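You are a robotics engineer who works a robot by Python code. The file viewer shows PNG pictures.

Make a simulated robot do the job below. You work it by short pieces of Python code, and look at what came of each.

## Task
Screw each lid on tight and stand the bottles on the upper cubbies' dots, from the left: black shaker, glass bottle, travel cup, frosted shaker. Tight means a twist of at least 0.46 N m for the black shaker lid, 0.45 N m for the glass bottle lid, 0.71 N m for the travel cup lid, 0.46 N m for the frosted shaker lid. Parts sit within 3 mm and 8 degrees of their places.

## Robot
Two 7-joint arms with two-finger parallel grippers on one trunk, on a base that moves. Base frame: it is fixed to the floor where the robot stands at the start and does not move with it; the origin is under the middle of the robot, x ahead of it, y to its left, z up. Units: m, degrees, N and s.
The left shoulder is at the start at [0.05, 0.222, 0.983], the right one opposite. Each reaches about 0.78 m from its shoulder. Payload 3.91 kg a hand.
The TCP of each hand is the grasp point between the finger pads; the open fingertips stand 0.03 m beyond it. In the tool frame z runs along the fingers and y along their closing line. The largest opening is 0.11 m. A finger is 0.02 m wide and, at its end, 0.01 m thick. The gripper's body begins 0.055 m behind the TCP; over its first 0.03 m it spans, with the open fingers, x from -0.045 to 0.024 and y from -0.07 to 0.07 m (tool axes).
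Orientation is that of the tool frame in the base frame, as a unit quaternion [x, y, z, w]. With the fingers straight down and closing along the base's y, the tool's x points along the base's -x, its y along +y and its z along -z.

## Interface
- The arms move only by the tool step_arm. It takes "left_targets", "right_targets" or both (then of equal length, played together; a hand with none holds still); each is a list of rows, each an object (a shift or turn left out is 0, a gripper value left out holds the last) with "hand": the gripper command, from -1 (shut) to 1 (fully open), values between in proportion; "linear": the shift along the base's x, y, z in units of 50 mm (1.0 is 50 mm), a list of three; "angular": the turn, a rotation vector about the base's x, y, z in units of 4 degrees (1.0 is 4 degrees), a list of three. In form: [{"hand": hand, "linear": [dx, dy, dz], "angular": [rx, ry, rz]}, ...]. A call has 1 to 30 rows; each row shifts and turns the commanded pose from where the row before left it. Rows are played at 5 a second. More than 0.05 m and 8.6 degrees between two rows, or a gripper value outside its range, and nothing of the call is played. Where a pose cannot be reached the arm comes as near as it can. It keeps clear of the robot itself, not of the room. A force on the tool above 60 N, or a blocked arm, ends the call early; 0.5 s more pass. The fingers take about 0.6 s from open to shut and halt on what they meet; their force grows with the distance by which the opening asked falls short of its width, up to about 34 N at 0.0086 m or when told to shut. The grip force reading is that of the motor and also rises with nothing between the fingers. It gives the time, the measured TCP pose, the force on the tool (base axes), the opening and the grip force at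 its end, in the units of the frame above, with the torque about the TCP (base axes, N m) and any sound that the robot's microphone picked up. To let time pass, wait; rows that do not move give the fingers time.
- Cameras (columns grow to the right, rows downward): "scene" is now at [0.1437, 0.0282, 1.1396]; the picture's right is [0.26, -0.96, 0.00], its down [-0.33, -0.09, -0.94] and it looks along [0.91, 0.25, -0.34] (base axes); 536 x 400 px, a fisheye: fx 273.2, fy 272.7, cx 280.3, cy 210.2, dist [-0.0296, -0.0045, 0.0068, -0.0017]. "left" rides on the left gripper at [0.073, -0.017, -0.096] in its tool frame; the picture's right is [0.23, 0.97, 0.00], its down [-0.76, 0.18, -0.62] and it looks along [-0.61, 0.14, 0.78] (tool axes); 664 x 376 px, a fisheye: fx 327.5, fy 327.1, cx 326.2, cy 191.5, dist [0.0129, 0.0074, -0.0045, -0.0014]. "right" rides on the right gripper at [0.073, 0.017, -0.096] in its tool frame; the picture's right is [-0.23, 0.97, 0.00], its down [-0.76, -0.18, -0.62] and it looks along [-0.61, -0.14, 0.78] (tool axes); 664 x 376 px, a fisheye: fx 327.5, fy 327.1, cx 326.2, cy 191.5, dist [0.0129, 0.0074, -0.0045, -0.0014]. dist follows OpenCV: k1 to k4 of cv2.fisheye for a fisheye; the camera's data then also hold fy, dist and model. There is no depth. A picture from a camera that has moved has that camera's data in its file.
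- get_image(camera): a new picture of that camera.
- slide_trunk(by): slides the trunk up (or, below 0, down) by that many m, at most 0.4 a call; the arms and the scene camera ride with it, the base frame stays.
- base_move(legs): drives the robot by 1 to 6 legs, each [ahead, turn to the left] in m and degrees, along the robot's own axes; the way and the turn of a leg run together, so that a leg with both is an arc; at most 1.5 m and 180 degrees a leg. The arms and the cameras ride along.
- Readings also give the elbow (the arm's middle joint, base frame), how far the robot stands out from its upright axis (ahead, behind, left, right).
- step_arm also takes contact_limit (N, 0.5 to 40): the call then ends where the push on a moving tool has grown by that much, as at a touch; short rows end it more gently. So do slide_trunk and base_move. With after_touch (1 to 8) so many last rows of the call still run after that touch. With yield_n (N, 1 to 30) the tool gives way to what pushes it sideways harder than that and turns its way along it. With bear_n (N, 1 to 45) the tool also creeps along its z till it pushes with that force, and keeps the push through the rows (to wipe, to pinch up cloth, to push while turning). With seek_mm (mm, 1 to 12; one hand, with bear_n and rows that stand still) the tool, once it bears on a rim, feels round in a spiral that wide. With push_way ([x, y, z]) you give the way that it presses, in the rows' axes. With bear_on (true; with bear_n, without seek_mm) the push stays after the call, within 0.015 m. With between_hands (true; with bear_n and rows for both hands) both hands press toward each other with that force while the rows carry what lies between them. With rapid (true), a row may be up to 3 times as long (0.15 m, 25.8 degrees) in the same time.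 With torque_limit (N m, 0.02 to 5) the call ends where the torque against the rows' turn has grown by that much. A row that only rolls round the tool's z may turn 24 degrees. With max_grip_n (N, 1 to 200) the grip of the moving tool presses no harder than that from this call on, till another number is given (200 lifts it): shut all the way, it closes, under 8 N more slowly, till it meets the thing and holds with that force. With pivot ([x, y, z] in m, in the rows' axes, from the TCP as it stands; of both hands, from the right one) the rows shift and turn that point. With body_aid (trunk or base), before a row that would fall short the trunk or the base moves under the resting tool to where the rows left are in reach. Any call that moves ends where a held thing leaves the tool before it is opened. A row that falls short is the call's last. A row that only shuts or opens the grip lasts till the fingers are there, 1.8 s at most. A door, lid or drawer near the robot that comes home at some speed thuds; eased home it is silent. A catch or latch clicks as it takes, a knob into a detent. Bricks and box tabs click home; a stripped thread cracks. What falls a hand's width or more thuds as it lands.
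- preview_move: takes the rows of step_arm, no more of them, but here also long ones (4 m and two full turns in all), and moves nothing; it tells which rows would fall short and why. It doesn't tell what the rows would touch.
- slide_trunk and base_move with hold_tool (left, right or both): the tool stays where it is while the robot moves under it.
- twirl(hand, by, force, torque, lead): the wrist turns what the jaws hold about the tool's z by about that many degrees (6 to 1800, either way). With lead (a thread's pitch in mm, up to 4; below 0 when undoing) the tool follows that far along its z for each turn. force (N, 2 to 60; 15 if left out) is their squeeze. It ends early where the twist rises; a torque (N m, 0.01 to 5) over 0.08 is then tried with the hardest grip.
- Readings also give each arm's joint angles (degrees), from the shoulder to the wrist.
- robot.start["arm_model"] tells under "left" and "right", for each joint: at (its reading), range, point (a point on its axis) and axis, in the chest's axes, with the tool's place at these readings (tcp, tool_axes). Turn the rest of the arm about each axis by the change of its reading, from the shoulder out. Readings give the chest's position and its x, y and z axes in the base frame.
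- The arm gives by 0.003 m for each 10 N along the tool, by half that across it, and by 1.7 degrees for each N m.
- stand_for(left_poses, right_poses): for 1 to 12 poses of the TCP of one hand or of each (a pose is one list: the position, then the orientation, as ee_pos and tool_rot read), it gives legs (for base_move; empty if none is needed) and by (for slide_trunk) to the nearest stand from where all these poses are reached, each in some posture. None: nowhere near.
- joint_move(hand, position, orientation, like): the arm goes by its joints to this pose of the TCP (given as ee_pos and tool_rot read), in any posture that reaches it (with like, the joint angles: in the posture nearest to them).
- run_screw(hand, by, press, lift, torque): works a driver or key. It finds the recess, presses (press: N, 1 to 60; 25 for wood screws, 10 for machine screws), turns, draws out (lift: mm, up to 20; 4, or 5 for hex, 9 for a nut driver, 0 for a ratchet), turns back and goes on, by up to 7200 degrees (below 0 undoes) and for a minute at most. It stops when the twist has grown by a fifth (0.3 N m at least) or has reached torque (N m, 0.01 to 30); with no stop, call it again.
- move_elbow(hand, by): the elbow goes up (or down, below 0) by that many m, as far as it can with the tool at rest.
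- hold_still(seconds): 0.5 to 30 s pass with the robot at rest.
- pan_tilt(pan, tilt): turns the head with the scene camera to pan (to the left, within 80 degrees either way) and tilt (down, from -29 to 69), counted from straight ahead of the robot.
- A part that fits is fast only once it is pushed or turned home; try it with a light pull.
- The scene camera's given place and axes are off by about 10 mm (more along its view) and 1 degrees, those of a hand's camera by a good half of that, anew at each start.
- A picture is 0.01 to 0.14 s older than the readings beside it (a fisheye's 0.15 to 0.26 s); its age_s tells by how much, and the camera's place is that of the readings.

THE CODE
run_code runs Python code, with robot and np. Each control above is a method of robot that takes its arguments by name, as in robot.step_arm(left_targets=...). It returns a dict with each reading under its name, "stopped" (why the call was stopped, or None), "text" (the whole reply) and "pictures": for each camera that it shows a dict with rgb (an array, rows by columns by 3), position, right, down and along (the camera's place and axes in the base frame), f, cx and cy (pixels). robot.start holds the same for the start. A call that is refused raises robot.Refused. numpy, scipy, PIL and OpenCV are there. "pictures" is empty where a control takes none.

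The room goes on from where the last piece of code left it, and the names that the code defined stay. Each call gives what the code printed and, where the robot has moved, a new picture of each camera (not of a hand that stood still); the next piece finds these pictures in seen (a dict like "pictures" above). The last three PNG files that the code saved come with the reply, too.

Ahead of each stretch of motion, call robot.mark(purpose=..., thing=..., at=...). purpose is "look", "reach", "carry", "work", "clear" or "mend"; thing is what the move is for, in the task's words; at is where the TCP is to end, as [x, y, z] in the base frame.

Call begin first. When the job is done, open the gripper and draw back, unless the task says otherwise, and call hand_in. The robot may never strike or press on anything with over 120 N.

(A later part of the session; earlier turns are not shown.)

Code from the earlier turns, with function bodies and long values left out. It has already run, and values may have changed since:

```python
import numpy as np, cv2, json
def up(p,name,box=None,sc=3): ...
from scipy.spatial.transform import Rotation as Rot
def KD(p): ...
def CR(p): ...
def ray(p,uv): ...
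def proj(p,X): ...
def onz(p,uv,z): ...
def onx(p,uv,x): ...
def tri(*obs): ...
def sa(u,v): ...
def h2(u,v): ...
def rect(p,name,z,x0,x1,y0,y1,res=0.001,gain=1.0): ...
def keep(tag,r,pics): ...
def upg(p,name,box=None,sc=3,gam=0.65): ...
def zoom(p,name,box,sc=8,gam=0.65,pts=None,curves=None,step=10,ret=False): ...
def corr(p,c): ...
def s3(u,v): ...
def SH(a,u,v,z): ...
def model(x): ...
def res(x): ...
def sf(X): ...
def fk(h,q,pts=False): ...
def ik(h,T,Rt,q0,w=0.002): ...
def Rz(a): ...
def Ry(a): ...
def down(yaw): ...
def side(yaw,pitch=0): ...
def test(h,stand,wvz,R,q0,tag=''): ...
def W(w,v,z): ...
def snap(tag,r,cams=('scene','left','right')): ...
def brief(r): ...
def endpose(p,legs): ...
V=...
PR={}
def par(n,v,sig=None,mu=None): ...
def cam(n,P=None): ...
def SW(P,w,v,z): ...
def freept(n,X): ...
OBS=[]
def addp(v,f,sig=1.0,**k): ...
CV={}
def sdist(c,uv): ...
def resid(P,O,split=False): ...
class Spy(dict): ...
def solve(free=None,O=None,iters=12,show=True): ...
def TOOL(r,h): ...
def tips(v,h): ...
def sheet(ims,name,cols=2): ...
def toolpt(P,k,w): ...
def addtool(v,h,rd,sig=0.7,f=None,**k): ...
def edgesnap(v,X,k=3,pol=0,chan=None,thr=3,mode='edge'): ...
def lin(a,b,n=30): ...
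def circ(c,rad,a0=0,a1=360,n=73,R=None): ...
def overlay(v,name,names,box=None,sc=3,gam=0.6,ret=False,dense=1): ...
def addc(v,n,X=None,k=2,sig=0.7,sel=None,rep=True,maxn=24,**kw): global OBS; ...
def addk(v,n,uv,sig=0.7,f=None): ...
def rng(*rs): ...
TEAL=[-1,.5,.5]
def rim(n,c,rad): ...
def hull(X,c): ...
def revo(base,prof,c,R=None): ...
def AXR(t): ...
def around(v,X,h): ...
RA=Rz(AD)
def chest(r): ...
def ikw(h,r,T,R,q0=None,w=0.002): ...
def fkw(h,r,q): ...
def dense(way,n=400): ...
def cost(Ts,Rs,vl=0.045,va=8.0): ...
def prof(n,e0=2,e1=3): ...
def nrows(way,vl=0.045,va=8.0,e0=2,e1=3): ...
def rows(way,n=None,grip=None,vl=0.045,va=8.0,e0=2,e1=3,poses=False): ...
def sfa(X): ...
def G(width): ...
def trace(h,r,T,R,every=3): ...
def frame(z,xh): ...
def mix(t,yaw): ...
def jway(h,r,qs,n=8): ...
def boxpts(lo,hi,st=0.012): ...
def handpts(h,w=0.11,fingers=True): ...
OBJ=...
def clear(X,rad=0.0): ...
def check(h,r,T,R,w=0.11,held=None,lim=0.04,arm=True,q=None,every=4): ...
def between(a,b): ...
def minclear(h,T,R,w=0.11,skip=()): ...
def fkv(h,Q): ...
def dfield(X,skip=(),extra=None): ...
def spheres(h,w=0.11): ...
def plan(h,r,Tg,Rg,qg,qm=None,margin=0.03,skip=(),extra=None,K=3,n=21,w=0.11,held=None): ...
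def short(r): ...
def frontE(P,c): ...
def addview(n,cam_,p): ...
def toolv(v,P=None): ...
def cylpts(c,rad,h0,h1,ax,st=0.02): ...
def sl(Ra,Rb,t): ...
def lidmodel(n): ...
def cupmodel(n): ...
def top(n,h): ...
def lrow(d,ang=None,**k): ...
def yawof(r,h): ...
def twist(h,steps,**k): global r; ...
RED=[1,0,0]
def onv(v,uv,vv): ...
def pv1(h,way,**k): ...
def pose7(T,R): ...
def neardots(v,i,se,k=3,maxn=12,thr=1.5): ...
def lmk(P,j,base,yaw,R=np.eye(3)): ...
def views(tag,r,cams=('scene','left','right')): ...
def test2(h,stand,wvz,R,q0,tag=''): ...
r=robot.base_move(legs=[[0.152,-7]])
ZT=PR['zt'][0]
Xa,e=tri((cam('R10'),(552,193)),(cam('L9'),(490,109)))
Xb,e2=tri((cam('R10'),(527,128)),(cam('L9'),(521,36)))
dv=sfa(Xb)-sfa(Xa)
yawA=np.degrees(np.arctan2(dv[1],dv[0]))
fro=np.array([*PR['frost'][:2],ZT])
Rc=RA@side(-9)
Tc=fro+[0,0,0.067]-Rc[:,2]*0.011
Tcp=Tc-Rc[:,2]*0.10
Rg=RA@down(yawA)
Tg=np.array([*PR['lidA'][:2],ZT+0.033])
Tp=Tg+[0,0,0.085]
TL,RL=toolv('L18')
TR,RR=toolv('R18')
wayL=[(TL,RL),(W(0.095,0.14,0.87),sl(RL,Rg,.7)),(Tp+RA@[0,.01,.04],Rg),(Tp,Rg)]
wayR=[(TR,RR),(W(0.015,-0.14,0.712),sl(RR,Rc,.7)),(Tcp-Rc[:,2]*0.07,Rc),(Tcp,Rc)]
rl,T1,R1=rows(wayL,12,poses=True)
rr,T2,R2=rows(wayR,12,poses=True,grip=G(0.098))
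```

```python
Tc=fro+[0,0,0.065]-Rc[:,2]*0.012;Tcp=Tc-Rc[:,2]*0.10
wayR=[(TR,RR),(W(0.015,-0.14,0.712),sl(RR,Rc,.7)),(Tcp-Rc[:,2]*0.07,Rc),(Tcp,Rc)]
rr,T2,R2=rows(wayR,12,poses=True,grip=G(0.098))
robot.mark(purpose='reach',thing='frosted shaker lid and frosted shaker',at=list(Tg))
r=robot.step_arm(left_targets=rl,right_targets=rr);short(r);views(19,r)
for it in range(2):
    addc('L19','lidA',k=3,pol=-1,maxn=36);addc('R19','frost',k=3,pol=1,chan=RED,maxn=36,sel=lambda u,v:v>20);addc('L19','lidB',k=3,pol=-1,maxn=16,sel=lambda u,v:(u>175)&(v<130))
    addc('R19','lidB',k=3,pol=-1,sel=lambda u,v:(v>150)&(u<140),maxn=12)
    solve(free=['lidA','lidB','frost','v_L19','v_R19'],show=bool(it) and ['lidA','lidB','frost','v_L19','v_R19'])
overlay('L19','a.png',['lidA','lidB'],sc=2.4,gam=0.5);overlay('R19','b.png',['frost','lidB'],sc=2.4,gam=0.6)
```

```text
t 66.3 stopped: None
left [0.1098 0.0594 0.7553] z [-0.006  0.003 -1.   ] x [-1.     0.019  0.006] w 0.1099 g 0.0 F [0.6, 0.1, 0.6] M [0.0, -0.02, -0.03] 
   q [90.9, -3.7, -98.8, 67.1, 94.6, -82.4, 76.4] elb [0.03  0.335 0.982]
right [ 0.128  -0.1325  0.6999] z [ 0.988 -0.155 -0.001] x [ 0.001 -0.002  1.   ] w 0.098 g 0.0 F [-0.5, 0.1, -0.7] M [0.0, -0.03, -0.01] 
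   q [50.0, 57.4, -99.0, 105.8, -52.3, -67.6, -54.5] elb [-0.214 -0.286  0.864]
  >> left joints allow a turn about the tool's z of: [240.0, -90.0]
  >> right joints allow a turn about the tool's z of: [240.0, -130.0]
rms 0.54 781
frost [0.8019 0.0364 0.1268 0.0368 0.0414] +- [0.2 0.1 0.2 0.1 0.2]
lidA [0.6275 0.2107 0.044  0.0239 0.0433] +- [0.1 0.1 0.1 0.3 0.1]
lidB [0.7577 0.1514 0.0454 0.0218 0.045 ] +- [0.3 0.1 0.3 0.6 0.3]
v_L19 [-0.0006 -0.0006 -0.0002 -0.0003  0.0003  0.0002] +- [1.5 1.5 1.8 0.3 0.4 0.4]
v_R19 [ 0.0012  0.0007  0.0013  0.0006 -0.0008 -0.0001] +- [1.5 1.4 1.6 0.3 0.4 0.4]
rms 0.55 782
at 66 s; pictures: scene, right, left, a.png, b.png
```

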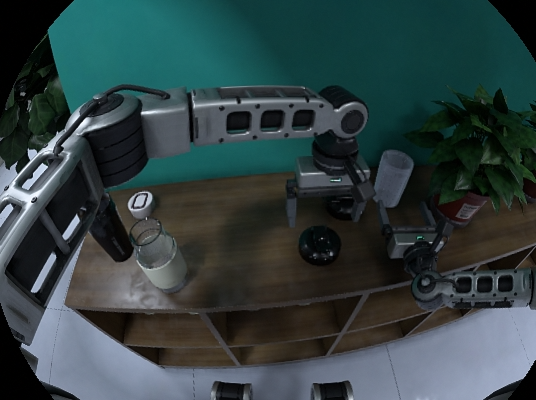

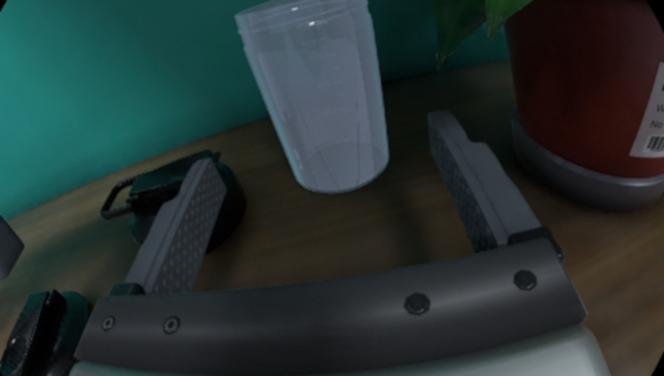

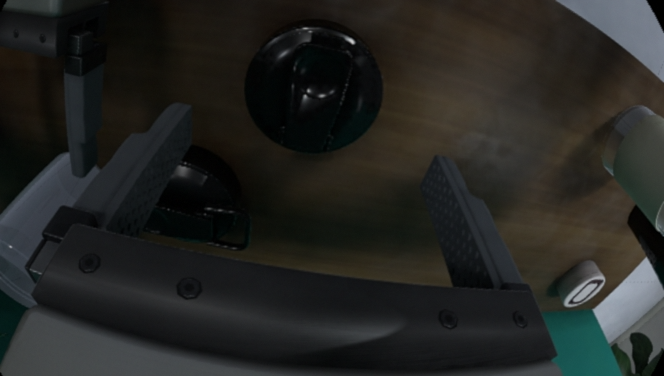

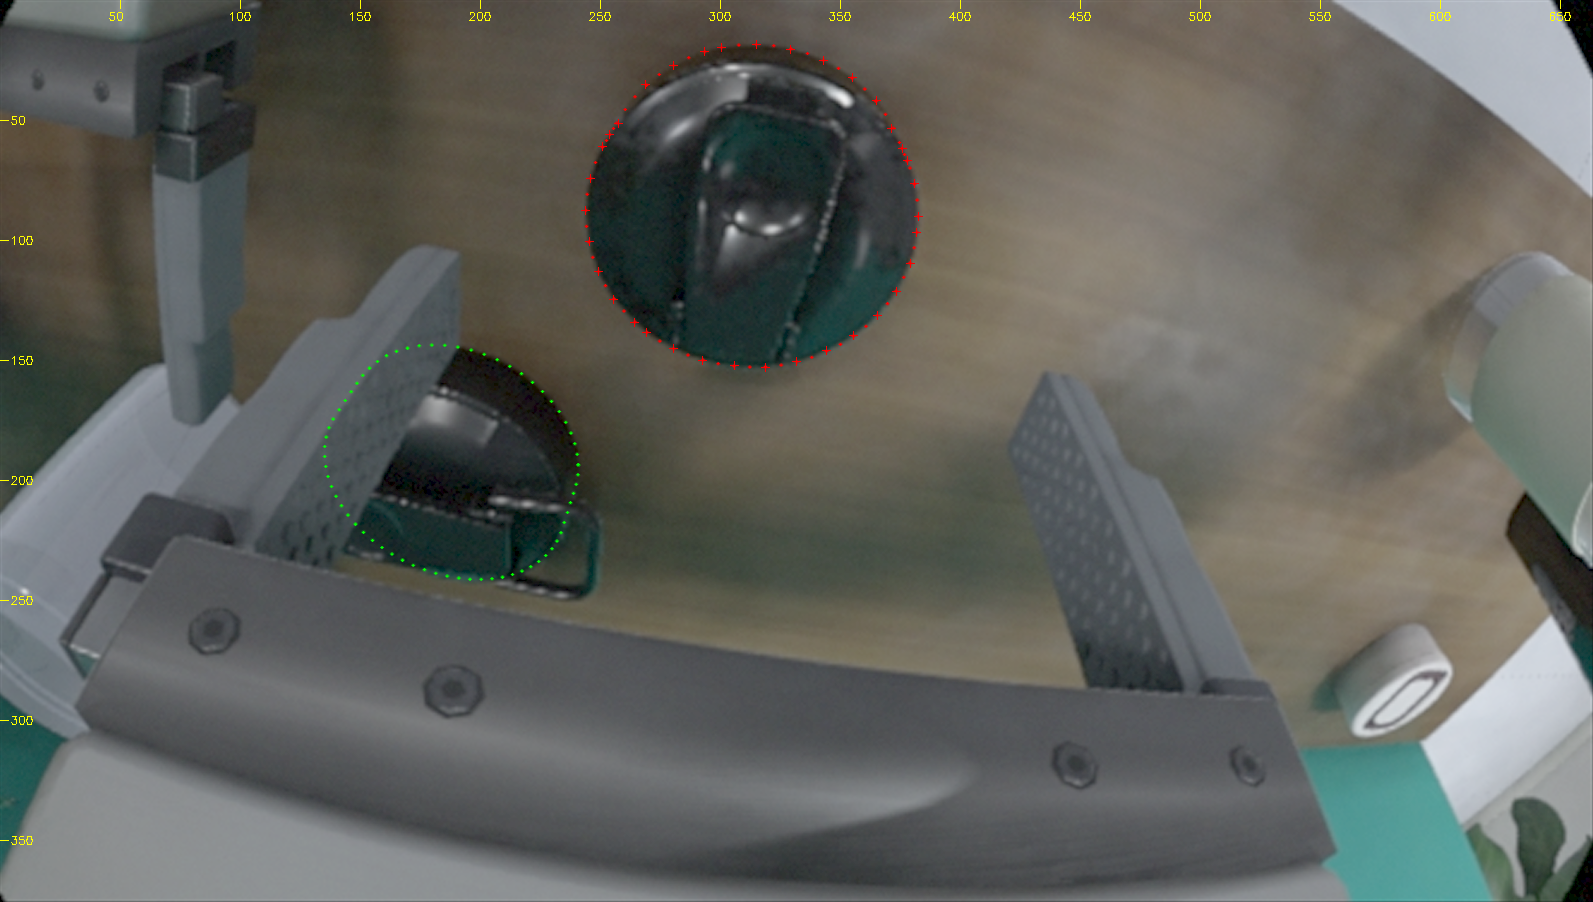

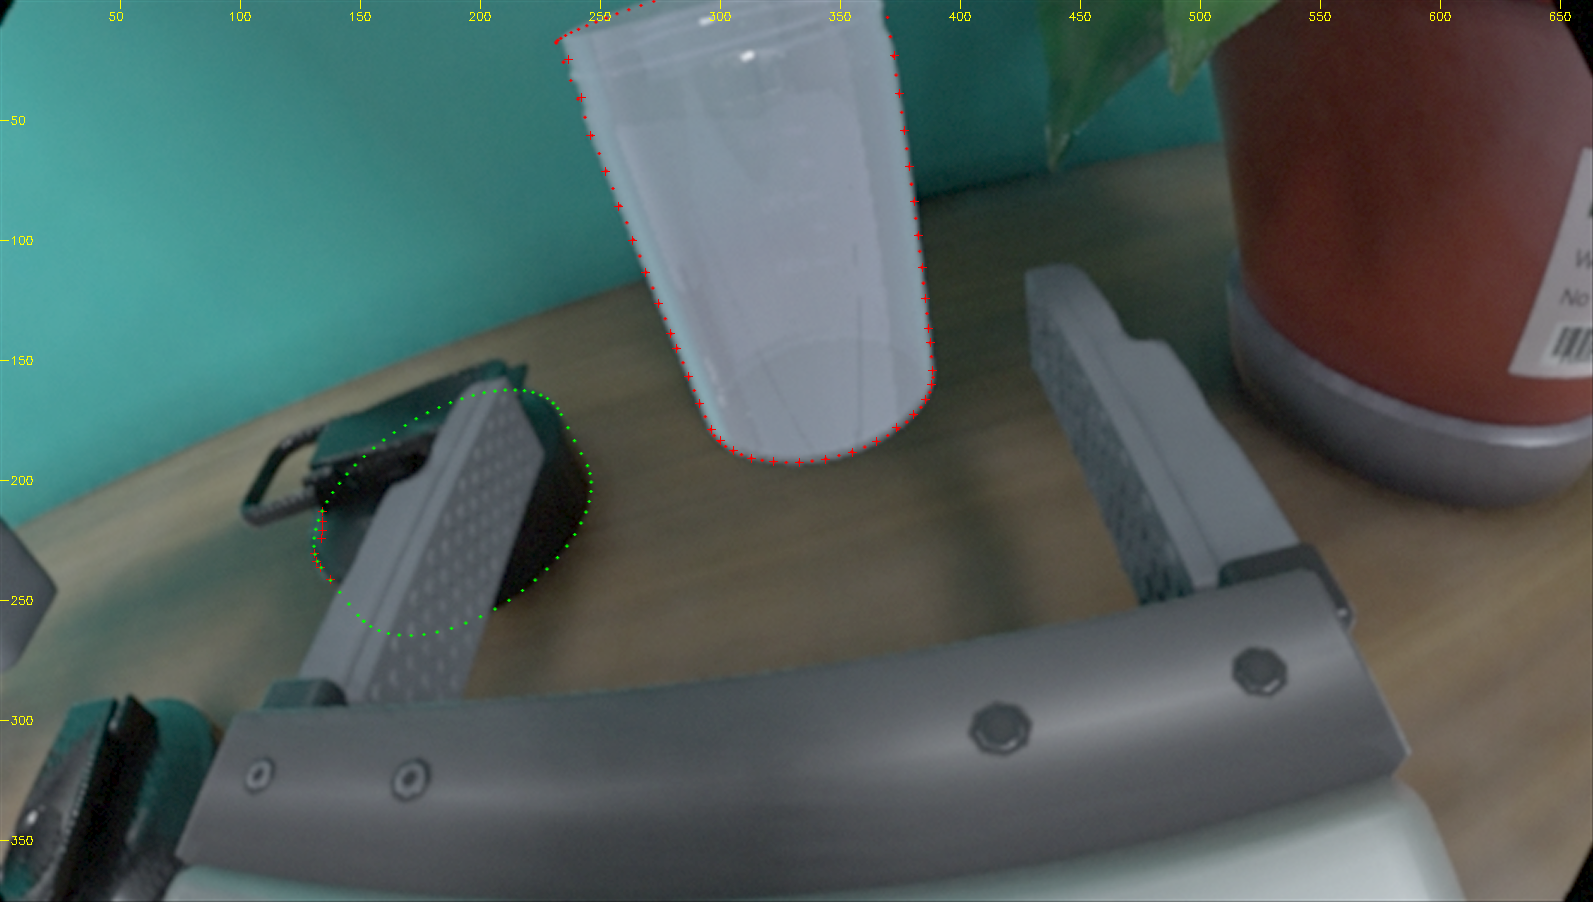

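```python
TL,RL=toolv('L19');TR,RR=toolv('R19')
Tg=np.array([*PR['lidA'][:2],ZT+0.033]);fro=np.array([*PR['frost'][:2],ZT]);Tc=fro+[0,0,0.065]-Rc[:,2]*0.012
rl=rows([(TL,RL),(Tg+[0,0,.04],Rg),(Tg,Rg)],7);rr=rows([(TR,RR),(Tc-Rc[:,2]*0.05,Rc),(Tc,Rc)],7)
r=robot.step_arm(left_targets=rl,right_targets=rr);short(r)
if r['stopped'] is None and abs(r['left_force'][2])<3:
    r=robot.step_arm(left_targets=[{'hand':-1}],right_targets=[{'hand':-1}]);short(r)
views(20,r)
overlay('L20','a.png',['lidA'],sc=2.4,gam=0.5);overlay('R20','b.png',['frost'],sc=2.4,gam=0.6)
```

```text
t 68.1 stopped: None
left [0.1128 0.0572 0.6679] z [ 0.004  0.001 -1.   ] x [-1.     0.019 -0.004] w 0.1099 g 0.1 F [0.0, 0.5, 0.2] M [-0.06, 0.03, -0.02] 
   q [82.0, -6.9, -104.6, 60.0, 89.6, -74.3, 74.0] elb [0.021 0.319 0.936]
right [ 0.2282 -0.1498  0.6996] z [ 0.988 -0.155 -0.001] x [ 0.001 -0.002  1.   ] w 0.098 g 0.0 F [0.4, 0.4, 0.4] M [-0.02, -0.01, 0.01] 
   q [56.1, 46.4, -96.0, 84.1, -48.7, -54.8, -49.8] elb [-0.159 -0.256  0.859]
  >> left joints allow a turn about the tool's z of: [240.0, -100.0]
  >> right joints allow a turn about the tool's z of: [360.0, -140.0]
t 69.1 stopped: None
left [0.1127 0.0572 0.6682] z [ 0.004 -0.002 -1.   ] x [-1.     0.021 -0.004] w 0.0879 g 33.9 F [0.4, 0.7, -0.3] M [-0.01, 0.02, 0.03] 
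   q [81.9, -6.6, -104.4, 60.5, 89.4, -74.0, 74.0] elb [0.023 0.32  0.936]
right [ 0.2283 -0.1496  0.6995] z [ 0.988 -0.152 -0.002] x [0.002 0.004 1.   ] w 0.0745 g 34.3 F [0.2, -0.3, 0.1] M [-0.01, 0.01, 0.02] 
   q [56.2, 46.4, -96.1, 84.1, -48.7, -54.8, -50.2] elb [-0.158 -0.256  0.859]
  >> left joints allow a turn about the tool's z of: [240.0, -100.0]
  >> right joints allow a turn about the tool's z of: [360.0, -140.0]
at 69 s; pictures: scene, right, left, a.png, b.png
```

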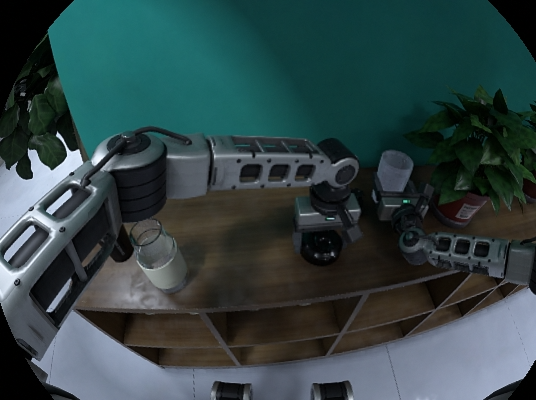

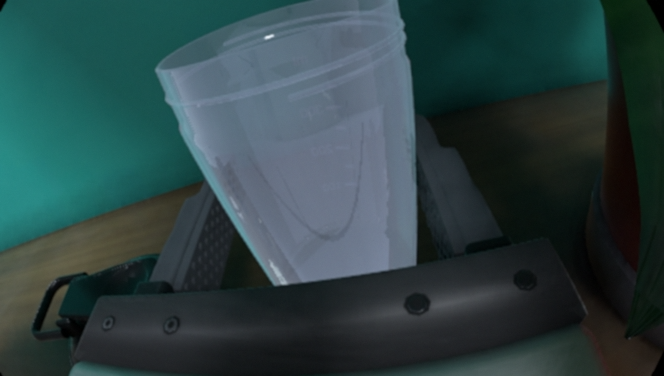

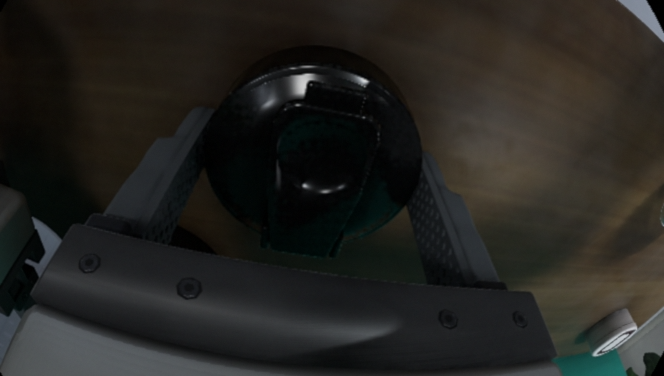

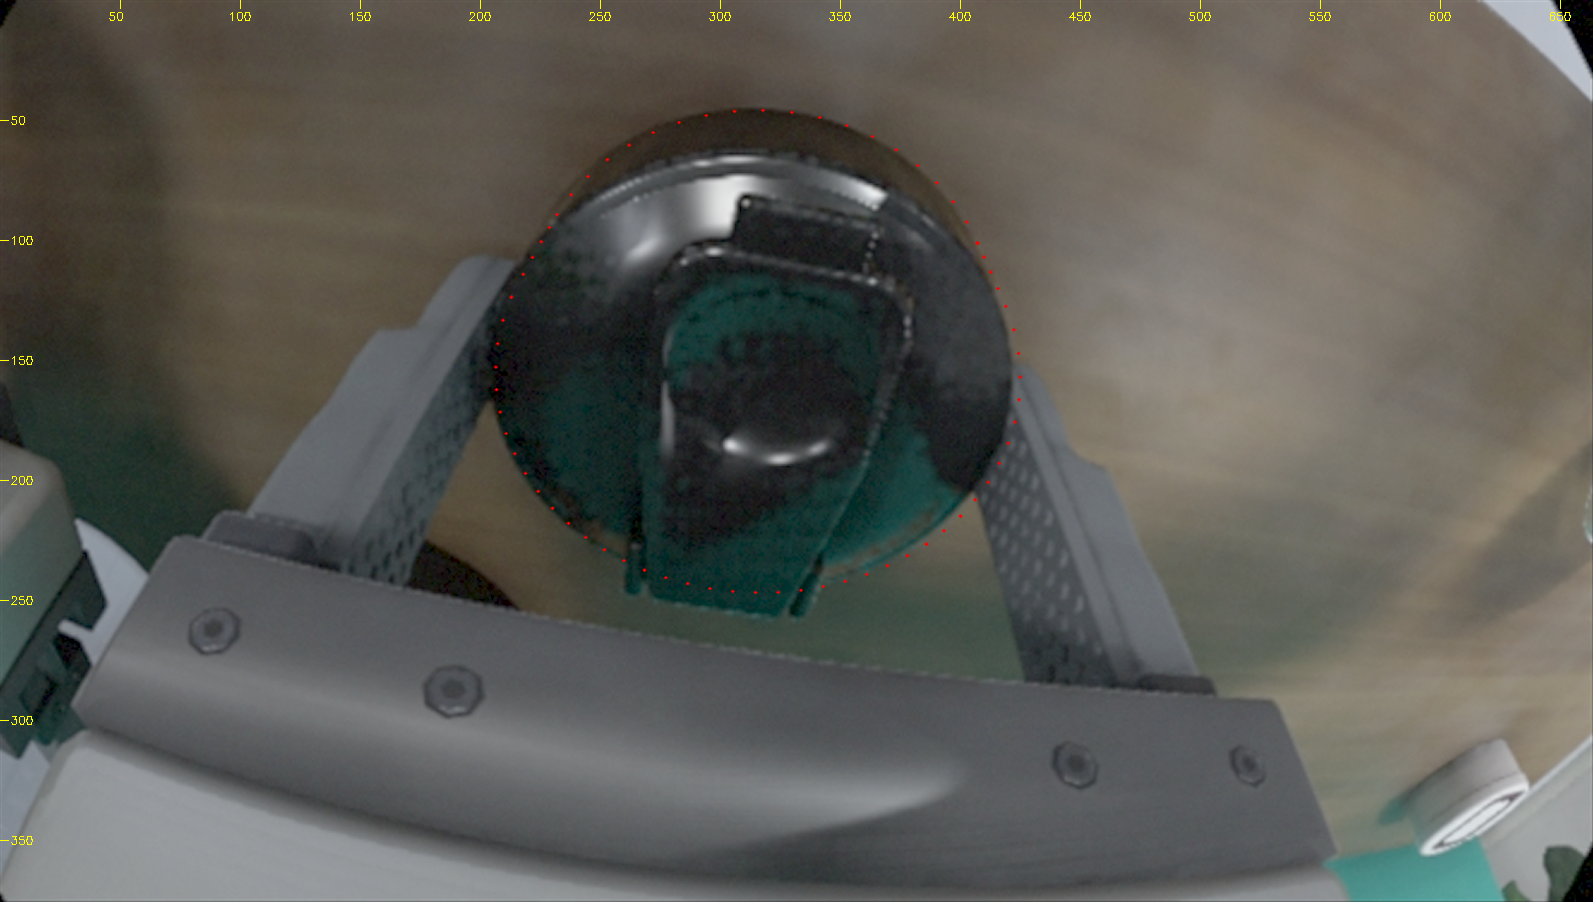

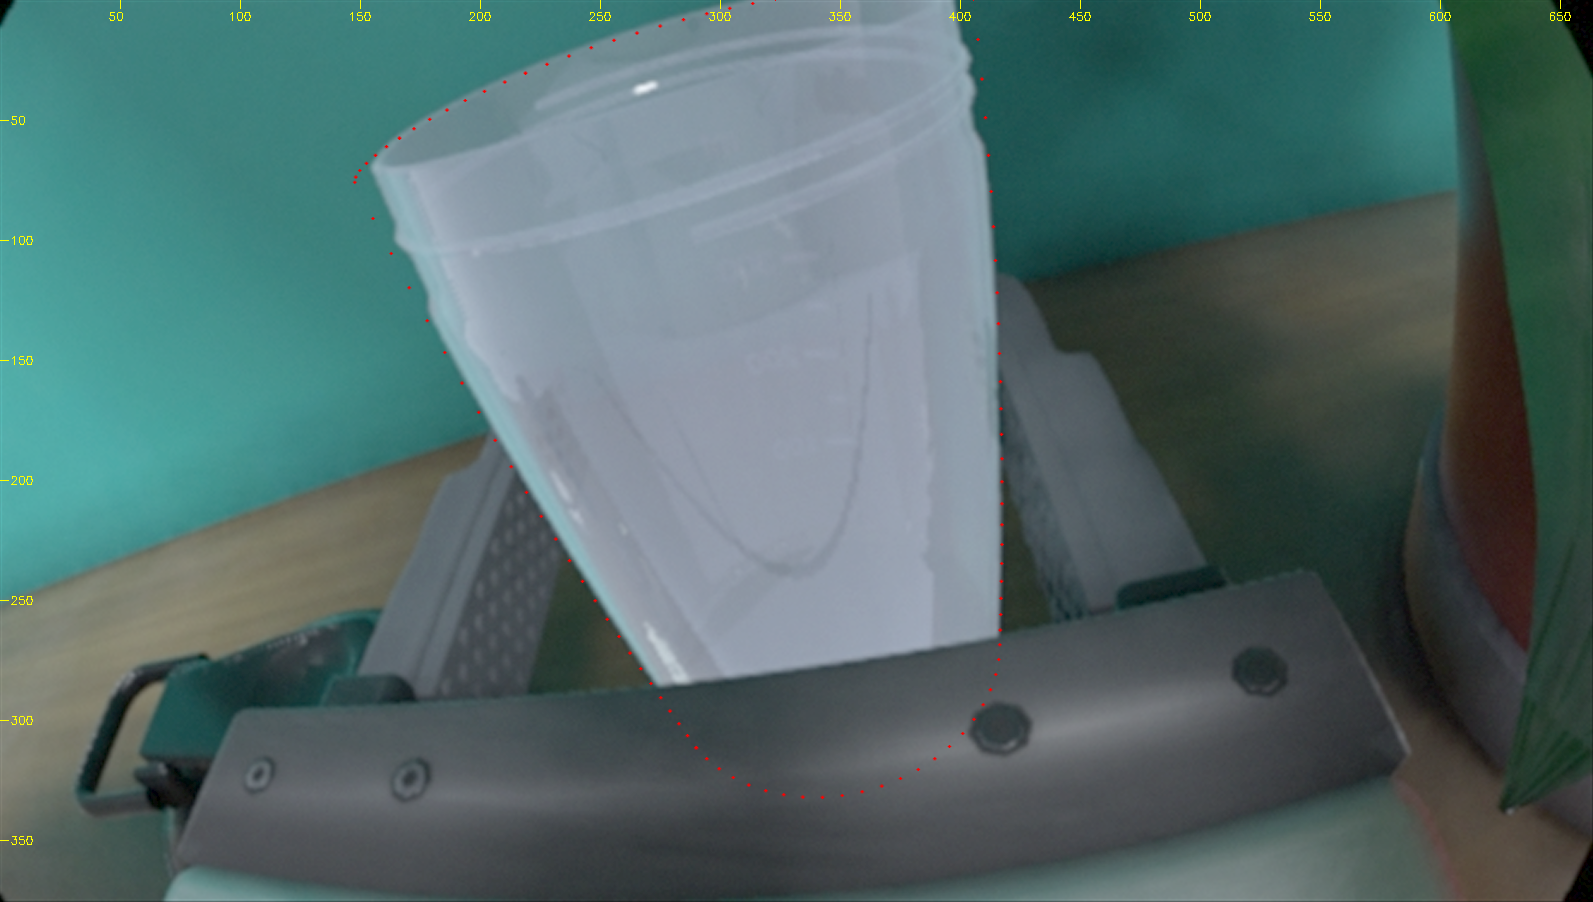

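```python
TL,RL=toolv('L20');TR,RR=toolv('R20');print(sfa(TL),sfa(TR))
del OBJ['frost'],OBJ['lidA']
froT=np.array([ZT-TR[2],0,(RR.T@(fro-TR))[2]]);print(froT)
heldR=cylpts(froT,0.041,0,0.127,[1,0,0]);heldL=cylpts([0,0,0.032],0.045,0,0.05,[0,0,-1])
spot=W(0.06,0.11,ZT);Rh=RA@side(27);Th=spot-Rh@froT;Th[2]=TR[2]
wayR=[(TR,RR),(TR+RA@[-.012,.002,.010],RR),(W(0.13,-0.118,TR[2]+.016),RR),(W(0.07,-0.06,TR[2]+.018),RA@side(2)),(Th+RA@[0,-.04,.015],RA@side(22)),(Th+[0,0,.005],Rh)]
Rs=RA@down(86);Ts=spot+[0,0,0.127+0.032+0.035]
wayL=[(TL,RL),(TL+[0,0,.05],RL),(W(.105,.10,.82),sl(RL,Rs,.35)),(W(.09,.125,.86),sl(RL,Rs,.8)),(W(.068,.115,.855),Rs),(Ts,Rs)]
rl,T1,R1=rows(wayL,18,poses=True);rr,T2,R2=rows(wayR,15,poses=True)
rr+= [lrow([0,0,-0.0035]),lrow([0,0,-0.0015]),{}];T2=np.r_[T2,[Th+[0,0,.0015],Th,Th]];R2=Rot.from_matrix(np.r_[R2.as_matrix(),[Rh]*3]);rr=[dict(q,hand=-1) for q in rr]
a=check('left',r,T1,R1,0.088,heldL,every=9);b=check('right',r,T2,R2,0.075,heldR,every=9)
between([np.r_[a[i],T1[i]+heldL@R1[i].as_matrix().T] for i in range(19)],[np.r_[b[i],T2[i]+heldR@R2[i].as_matrix().T] for i in range(19)])
print(robot.preview_move(left_targets=rl,right_targets=rr)['text'],np.abs(np.linalg.norm([q.get('angular',[0,0,0]) for q in rl+rr],axis=1)).max()*4)
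```

```text
[0.1116 0.059  0.6676] [ 0.2293 -0.1484  0.7006]
[-0.0645  0.      0.0107]
0 [0.112 0.059 0.668] [  82.   -6. -105.   61.   89.  -74.   74.] e0 elb [0.02 0.32 0.94]
9 [0.101 0.111 0.839] [103.   7. -98.  81. 104. -85. 122.] e0 elb [0.03 0.39 1.05]
18 [0.06 0.11 0.83] [ 110.    7. -106.   91.  110.  -77.  172.] e0 elb [0.02 0.39 1.08]
left {('hand', 'top'): (0.002, 0), ('hand', 'div2'): (0.03, 0), ('held', 'top'): (-0.0, 0), ('held', 'div2'): (0.035, 0)}
0 [ 0.229 -0.148  0.701] [ 56.  46. -96.  84. -49. -55. -50.] e0 elb [-0.16 -0.25  0.86]
9 [ 0.06  -0.023  0.718] [  46.   58. -102.  121.  -63.  -65.  -62.] e0 elb [-0.22 -0.29  0.86]
18 [0.05  0.105 0.701] [  46.   43. -105.  115.  -67.  -56.  -64.] e0 elb [-0.18 -0.24  0.82]
right {('hand', 'lidB'): (0.01, 0), ('hand', 'leaf1'): (0.008, 1), ('hand', 'leaf2'): (-0.004, 2), ('hand', 'top'): (0.02, 0), ('held', 'lidB'): (0.028, 3), ('held', 'leaf1'): (0.026, 4), ('held', 'leaf2'): (0.018, 3), ('held', 'leaf3'): (0.013, 2), ('held', 'top'): (0.0, 0), ('arm', 'leaf1'): (0.038, 0), ('arm', 'top'): (0.02, 0)}
hands apart (0.035, 18)
every row is in reach 6.507941937646411
at 69 s; pictures: scene
```

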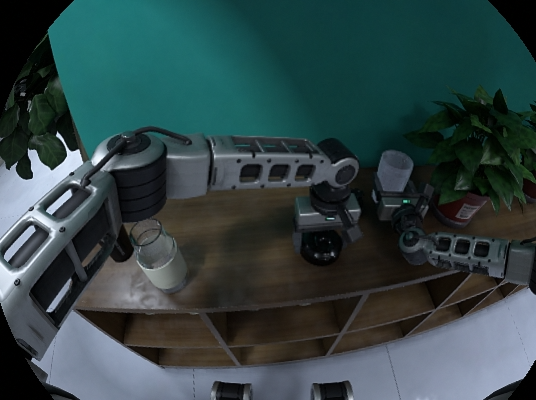

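```python
wayR=[(TR,RR),(TR+RA@[-.010,.002,.005],RR),(W(0.165,-0.13,TR[2]+.006),RR),(W(0.12,-0.108,TR[2]+.013),RR),(W(0.07,-0.055,TR[2]+.018),RA@side(2)),(Th+RA@[0,-.04,.015],RA@side(22)),(Th+[0,0,.005],Rh)]
Rs=RA@down(77)
wayL=[(TL,RL),(TL+[0,0,.05],RL),(W(.105,.10,.82),sl(RL,Rs,.35)),(W(.09,.125,.855),sl(RL,Rs,.8)),(W(.068,.115,.85),Rs),(Ts,Rs)]
rl,T1,R1=rows(wayL,18,poses=True);rr,T2,R2=rows(wayR,15,poses=True)
rr+= [lrow([0,0,-0.0035]),lrow([0,0,-0.0015]),{}];T2=np.r_[T2,[Th+[0,0,.0015],Th,Th]];R2=Rot.from_matrix(np.r_[R2.as_matrix(),[Rh]*3]);rr=[dict(q,hand=-1) for q in rr]
a=check('left',r,T1,R1,0.088,heldL,arm=False);b=check('right',r,T2,R2,0.075,heldR,arm=False)
between([np.r_[a[i],T1[i]+heldL@R1[i].as_matrix().T] for i in range(19)],[np.r_[b[i],T2[i]+heldR@R2[i].as_matrix().T] for i in range(19)])
pv=robot.preview_move(left_targets=rl,right_targets=rr)['text'];print(pv)
if 'every row' in pv:
    robot.mark(purpose='carry',thing='frosted shaker and its lid',at=list(Ts))
    r=robot.step_arm(left_targets=rl,right_targets=rr);short(r);views(21,r)
    TL,RL=toolv('L21');TR,RR=toolv('R21')
    def genmodel(n,prof):
        CV[n]=lambda P,c:revo(P[n][:3],prof(P),c,AXR(P[n][3:]))
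    par('A21',[*(TL+RL@[0,0,0.0315]),0,0],[.004,.004,.002,.03,.03]);genmodel('A21',lambda P:[(0.0005,P['lidA'][2]),(P['lidA'][3],P['lidA'][4])])
    b=TR+RR@froT;par('F21',[b[0],b[1],ZT,0,0],[.003,.003,.0005,.01,.01]);par('froP',[0.0368,0.0406,0.0388],0.003)
    fprof=lambda P:[(0.003,P['froP'][0]),(0.105,P['froP'][1]),(P['frost'][2],P['froP'][2])];genmodel('F21',fprof)
    CV['F21r']=lambda P,c:circ(P['F21'][:3]+AXR(P['F21'][3:])[:,2]*P['frost'][2],P['froP'][2],R=AXR(P['F21'][3:]))
    overlay('L21','a.png',['A21','F21','F21r'],(170,0,470,290),4,gam=0.5);overlay('S21','b.png',['A21','F21','F21r'],(250,150,370,300),8);overlay('R21','c.png',['F21','F21r','A21'],sc=2.4)
```

```text
left {('hand', 'top'): (0.002, 0), ('hand', 'div2'): (0.03, 0), ('held', 'top'): (-0.0, 0), ('held', 'div2'): (0.035, 0)}
right {('hand', 'lidB'): (0.01, 0), ('hand', 'leaf1'): (0.009, 1), ('hand', 'leaf2'): (0.001, 1), ('hand', 'top'): (0.02, 0), ('held', 'lidB'): (0.026, 3), ('held', 'leaf1'): (0.029, 4), ('held', 'leaf2'): (0.019, 3), ('held', 'leaf3'): (0.018, 2), ('held', 'top'): (0.0, 0)}
hands apart (0.035, 18)
every row is in reach
t 73.1 stopped: None
left [0.0587 0.1103 0.8313] z [-0.001  0.002 -1.   ] x [-0.226 -0.974 -0.001] w 0.0879 g 34.4 F [0.2, 0.7, 0.1] M [0.02, 0.01, 0.0] 
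   q [102.8, 8.1, -97.6, 90.7, 102.7, -84.4, 165.2] elb [0.031 0.395 1.044]
right [0.0491 0.1074 0.7044] z [0.893 0.45  0.011] x [-0.011 -0.003  1.   ] w 0.0748 g 33.9 F [0.0, 0.2, 11.2] M [-0.07, -0.01, -0.02] 
   q [48.4, 42.2, -107.1, 115.6, -66.3, -58.1, -63.9] elb [-0.166 -0.236  0.823]
  >> left joints allow a turn about the tool's z of: [330.0, -10.0]
  >> right joints allow a turn about the tool's z of: [360.0, -120.0]
at 73 s; pictures: scene, right, left, a.png, b.png, c.png
```

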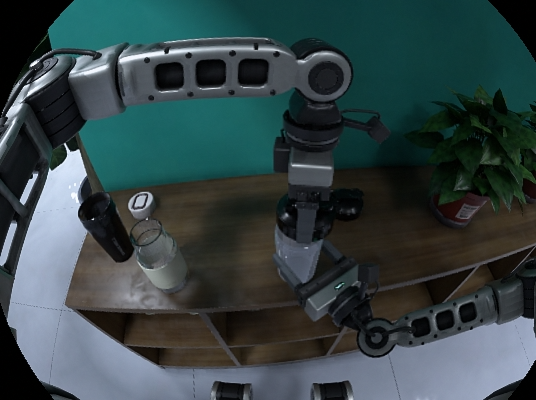

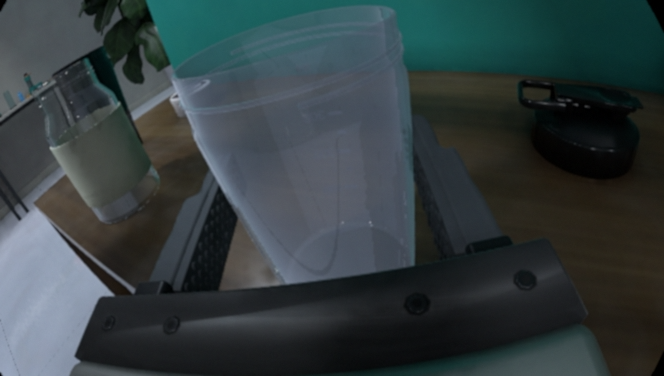

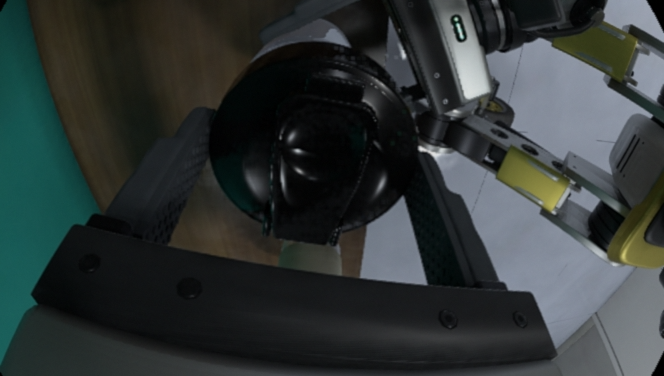

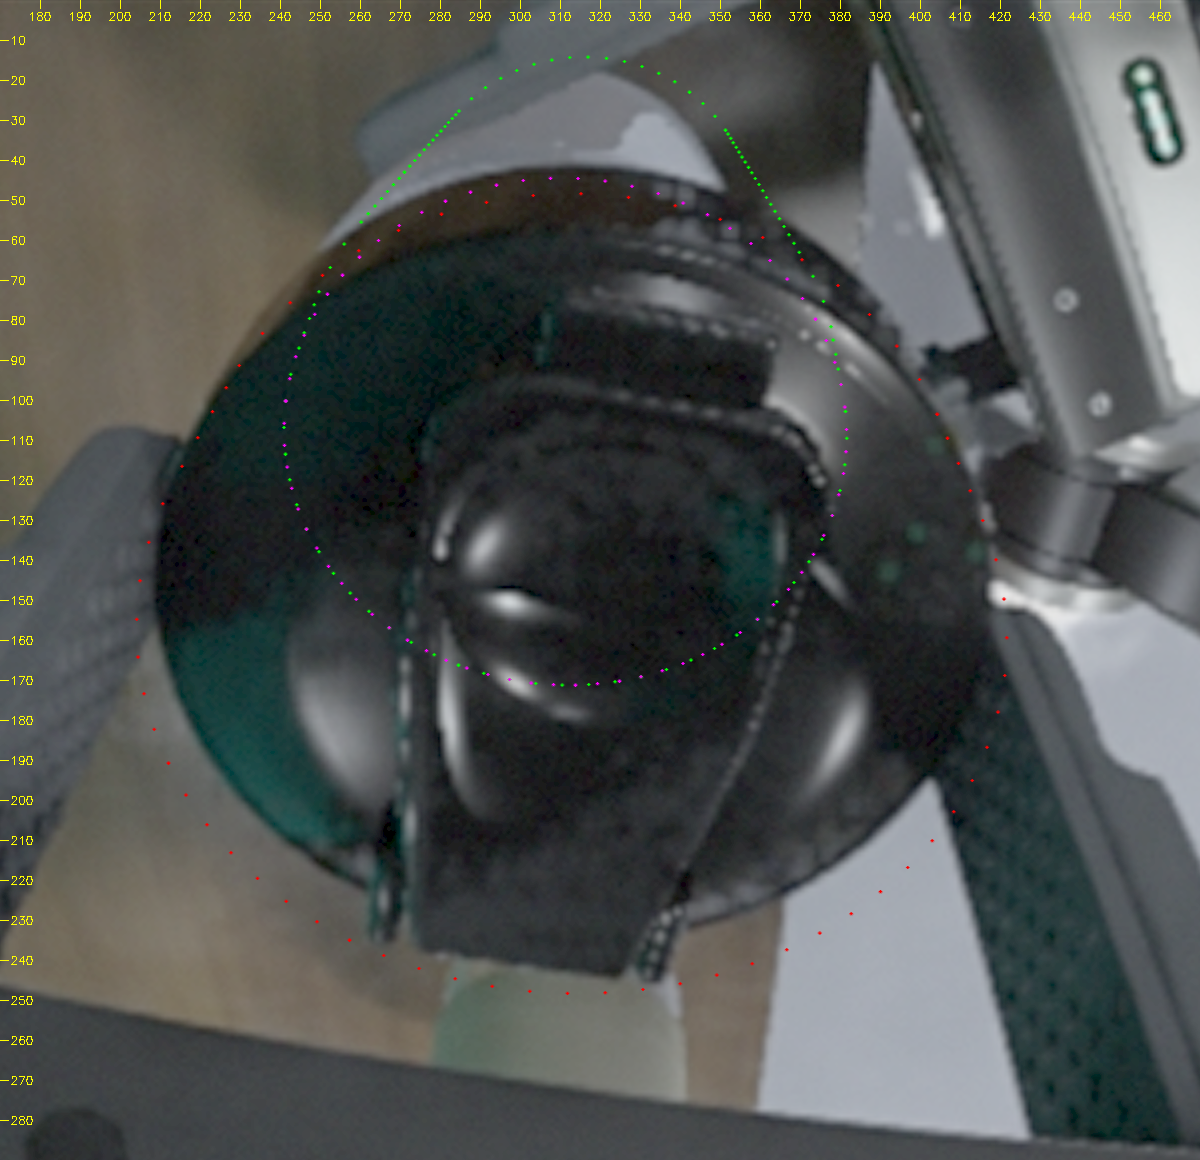

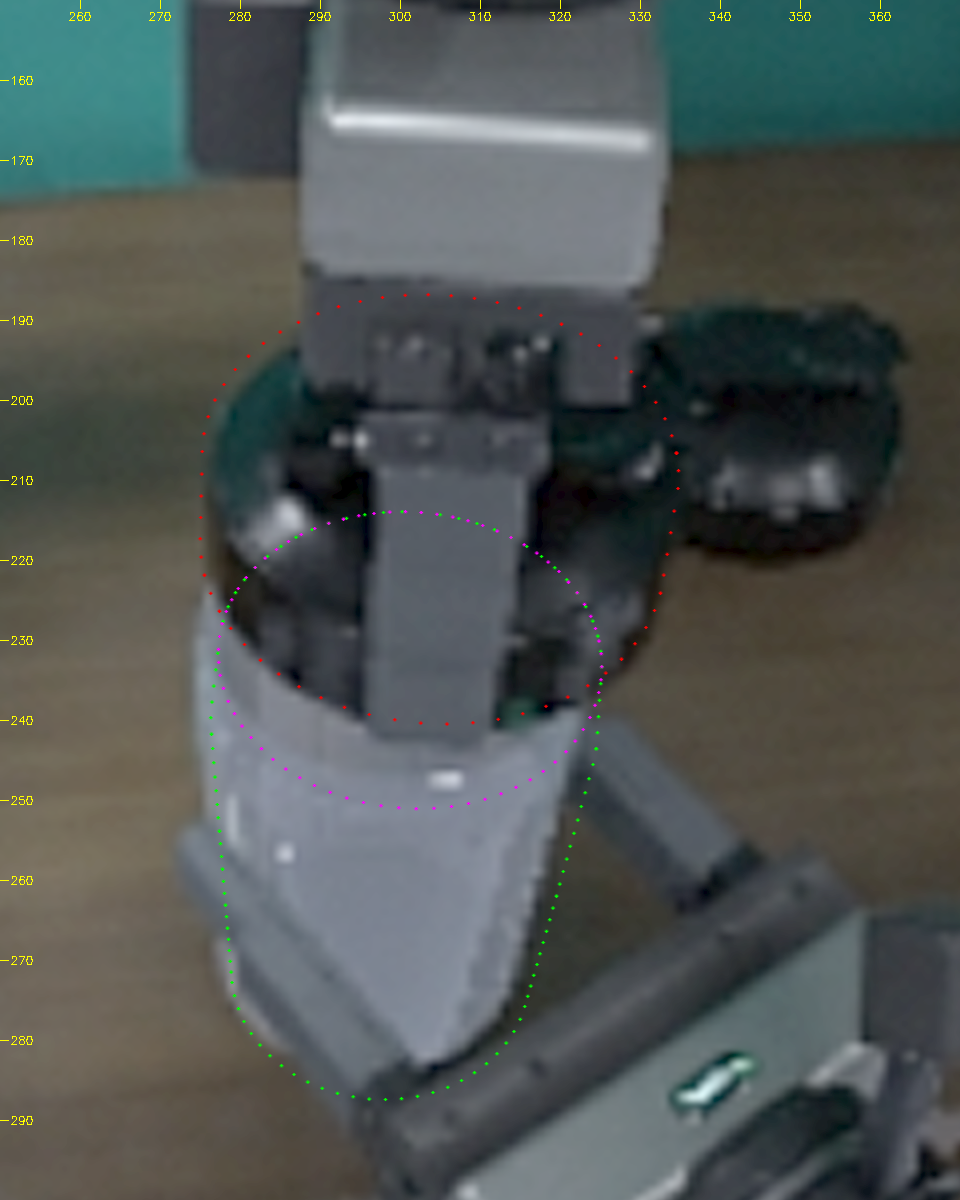

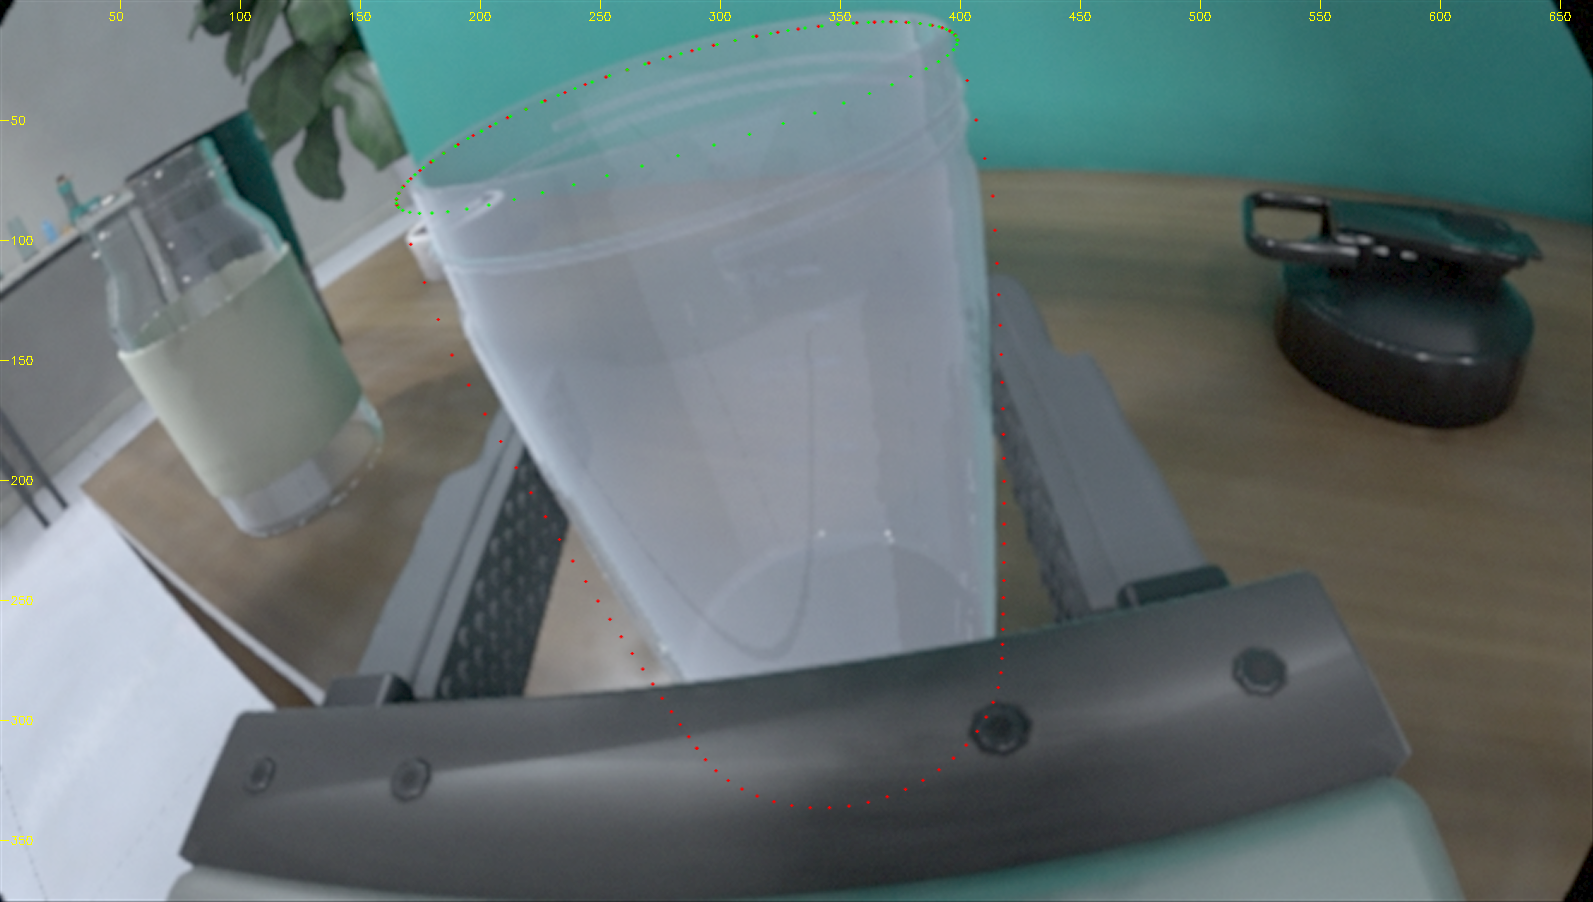

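```python
views(22,r)
for c in 'LR': print(c,np.abs(V[c+'22'][1]['rgb'].astype(int)-V[c+'21'][1]['rgb']).mean())
par('A21',[*(TL+RL@[0.002,0,0.037]),0,0],[.006,.006,.006,.1,.1]);b=TR+RR@[froT[0],0,0.017];par('F21',[b[0],b[1],ZT,0,0],[.006,.006,.0007,.04,.04])
addk('L21','A21',[(208.7,145),(212,170),(226,196),(247,214),(350,230),(375,219),(400,198),(413,175),(418,145),(410,115),(393,85),(370,60),(345,47),(315,41.5),(285,45.5),(258,58),(236,78),(220,103)],0.8)
addk('S21','A21',[(276.5,207),(280,199),(286,194),(277.5,220),(280,227),(286,234),(294,239.5),(315,241.5),(322,239),(329,232),(333,223)],0.7)
addk('R21','F21',[(194,135),(205,158),(283,282),(266,254),(246,225),(414.3,262),(414,220),(413,185),(410,100),(408,72)],1.0)
addk('R21','F21r',[(173,76),(185,62),(210,47),(240,33),(280,19),(320,9.5),(360,5.3),(385,7),(396,15)],1.0)
addk('S21','F21',[(274,235),(275,247),(277,268),(279,276),(283,280),(322,243),(319.5,257),(316,270),(312,278),(305,282.5)],0.7)
addk('L21','F21',[(252,61),(265,44),(325,19),(338,27),(348,41)],1.0)
for v in('S21',): addc(v,'back',k=2,chan=TEAL,sel=rng((160,265),(340,420)),maxn=10);addc(v,'glassr',k=1.5,mode='dark');addc(v,'lidS',k=2,pol=1)
addc('R21','back',k=3,chan=TEAL,sel=rng((415,510)),maxn=6);addc('R21','lidB',k=3,pol=-1,sel=lambda u,v:v>120,maxn=16);addc('L21','back',k=3,chan=TEAL,sel=lambda u,v:v<170,maxn=10)
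addk('R20','frost',[(410,70),(413,100),(417,200),(417,255),(180,130),(196,162),(250,248),(270,279)],1.0);OBS.pop()
solve(free=['A21','F21','froP','v_L21','v_R21','v_S21'],show=True)
def rep(n,v,h=0):
    T,R=toolv(v);ax=AXR(PR[n][3:])[:,2];print(n,'base',sfa(PR[n][:3]),'top',sfa(top(n,h)),'tilt deg',np.degrees(RA.T@ax)[:2].round(1),'in tool',R.T@(PR[n][:3]-T),(R.T@ax).round(3))
rep('A21','L21',0.024);rep('F21','R21',0.127)
overlay('L21','a.png',['A21','F21','F21r'],(170,0,470,290),4,gam=0.5);overlay('S21','b.png',['A21','F21','F21r'],(250,150,370,300),8);overlay('R21','c.png',['F21','F21r','lidB'],sc=2.4)
```

```text
L 6.2873328420063235
R 2.86263137657011
A21 [ 0.5655  0.2483  0.7926 -0.     -0.0036] +- [ 0.5  0.5  0.6 19.2 12.2]
F21 [ 0.573   0.2561  0.6361  0.0083 -0.0166] +- [0.7 0.6 0.4 6.2 6.8]
froP [0.0367 0.0406 0.0394] +- [0.4 0.3 0.4]
rms 0.81 153
A21 base [0.0589 0.1108 0.7926] top [0.0588 0.1108 0.8166] tilt deg [-0.2  0. ] in tool [ 0.0012 -0.0004  0.0386] [-0.004 -0.001 -1.   ]
F21 base [0.0679 0.1167 0.6361] top [0.0657 0.1162 0.7631] tilt deg [-1.  -0.2] in tool [-0.0699  0.0003  0.0196] [ 1.     0.    -0.006]
at 73 s; pictures: a.png, b.png, c.png
```

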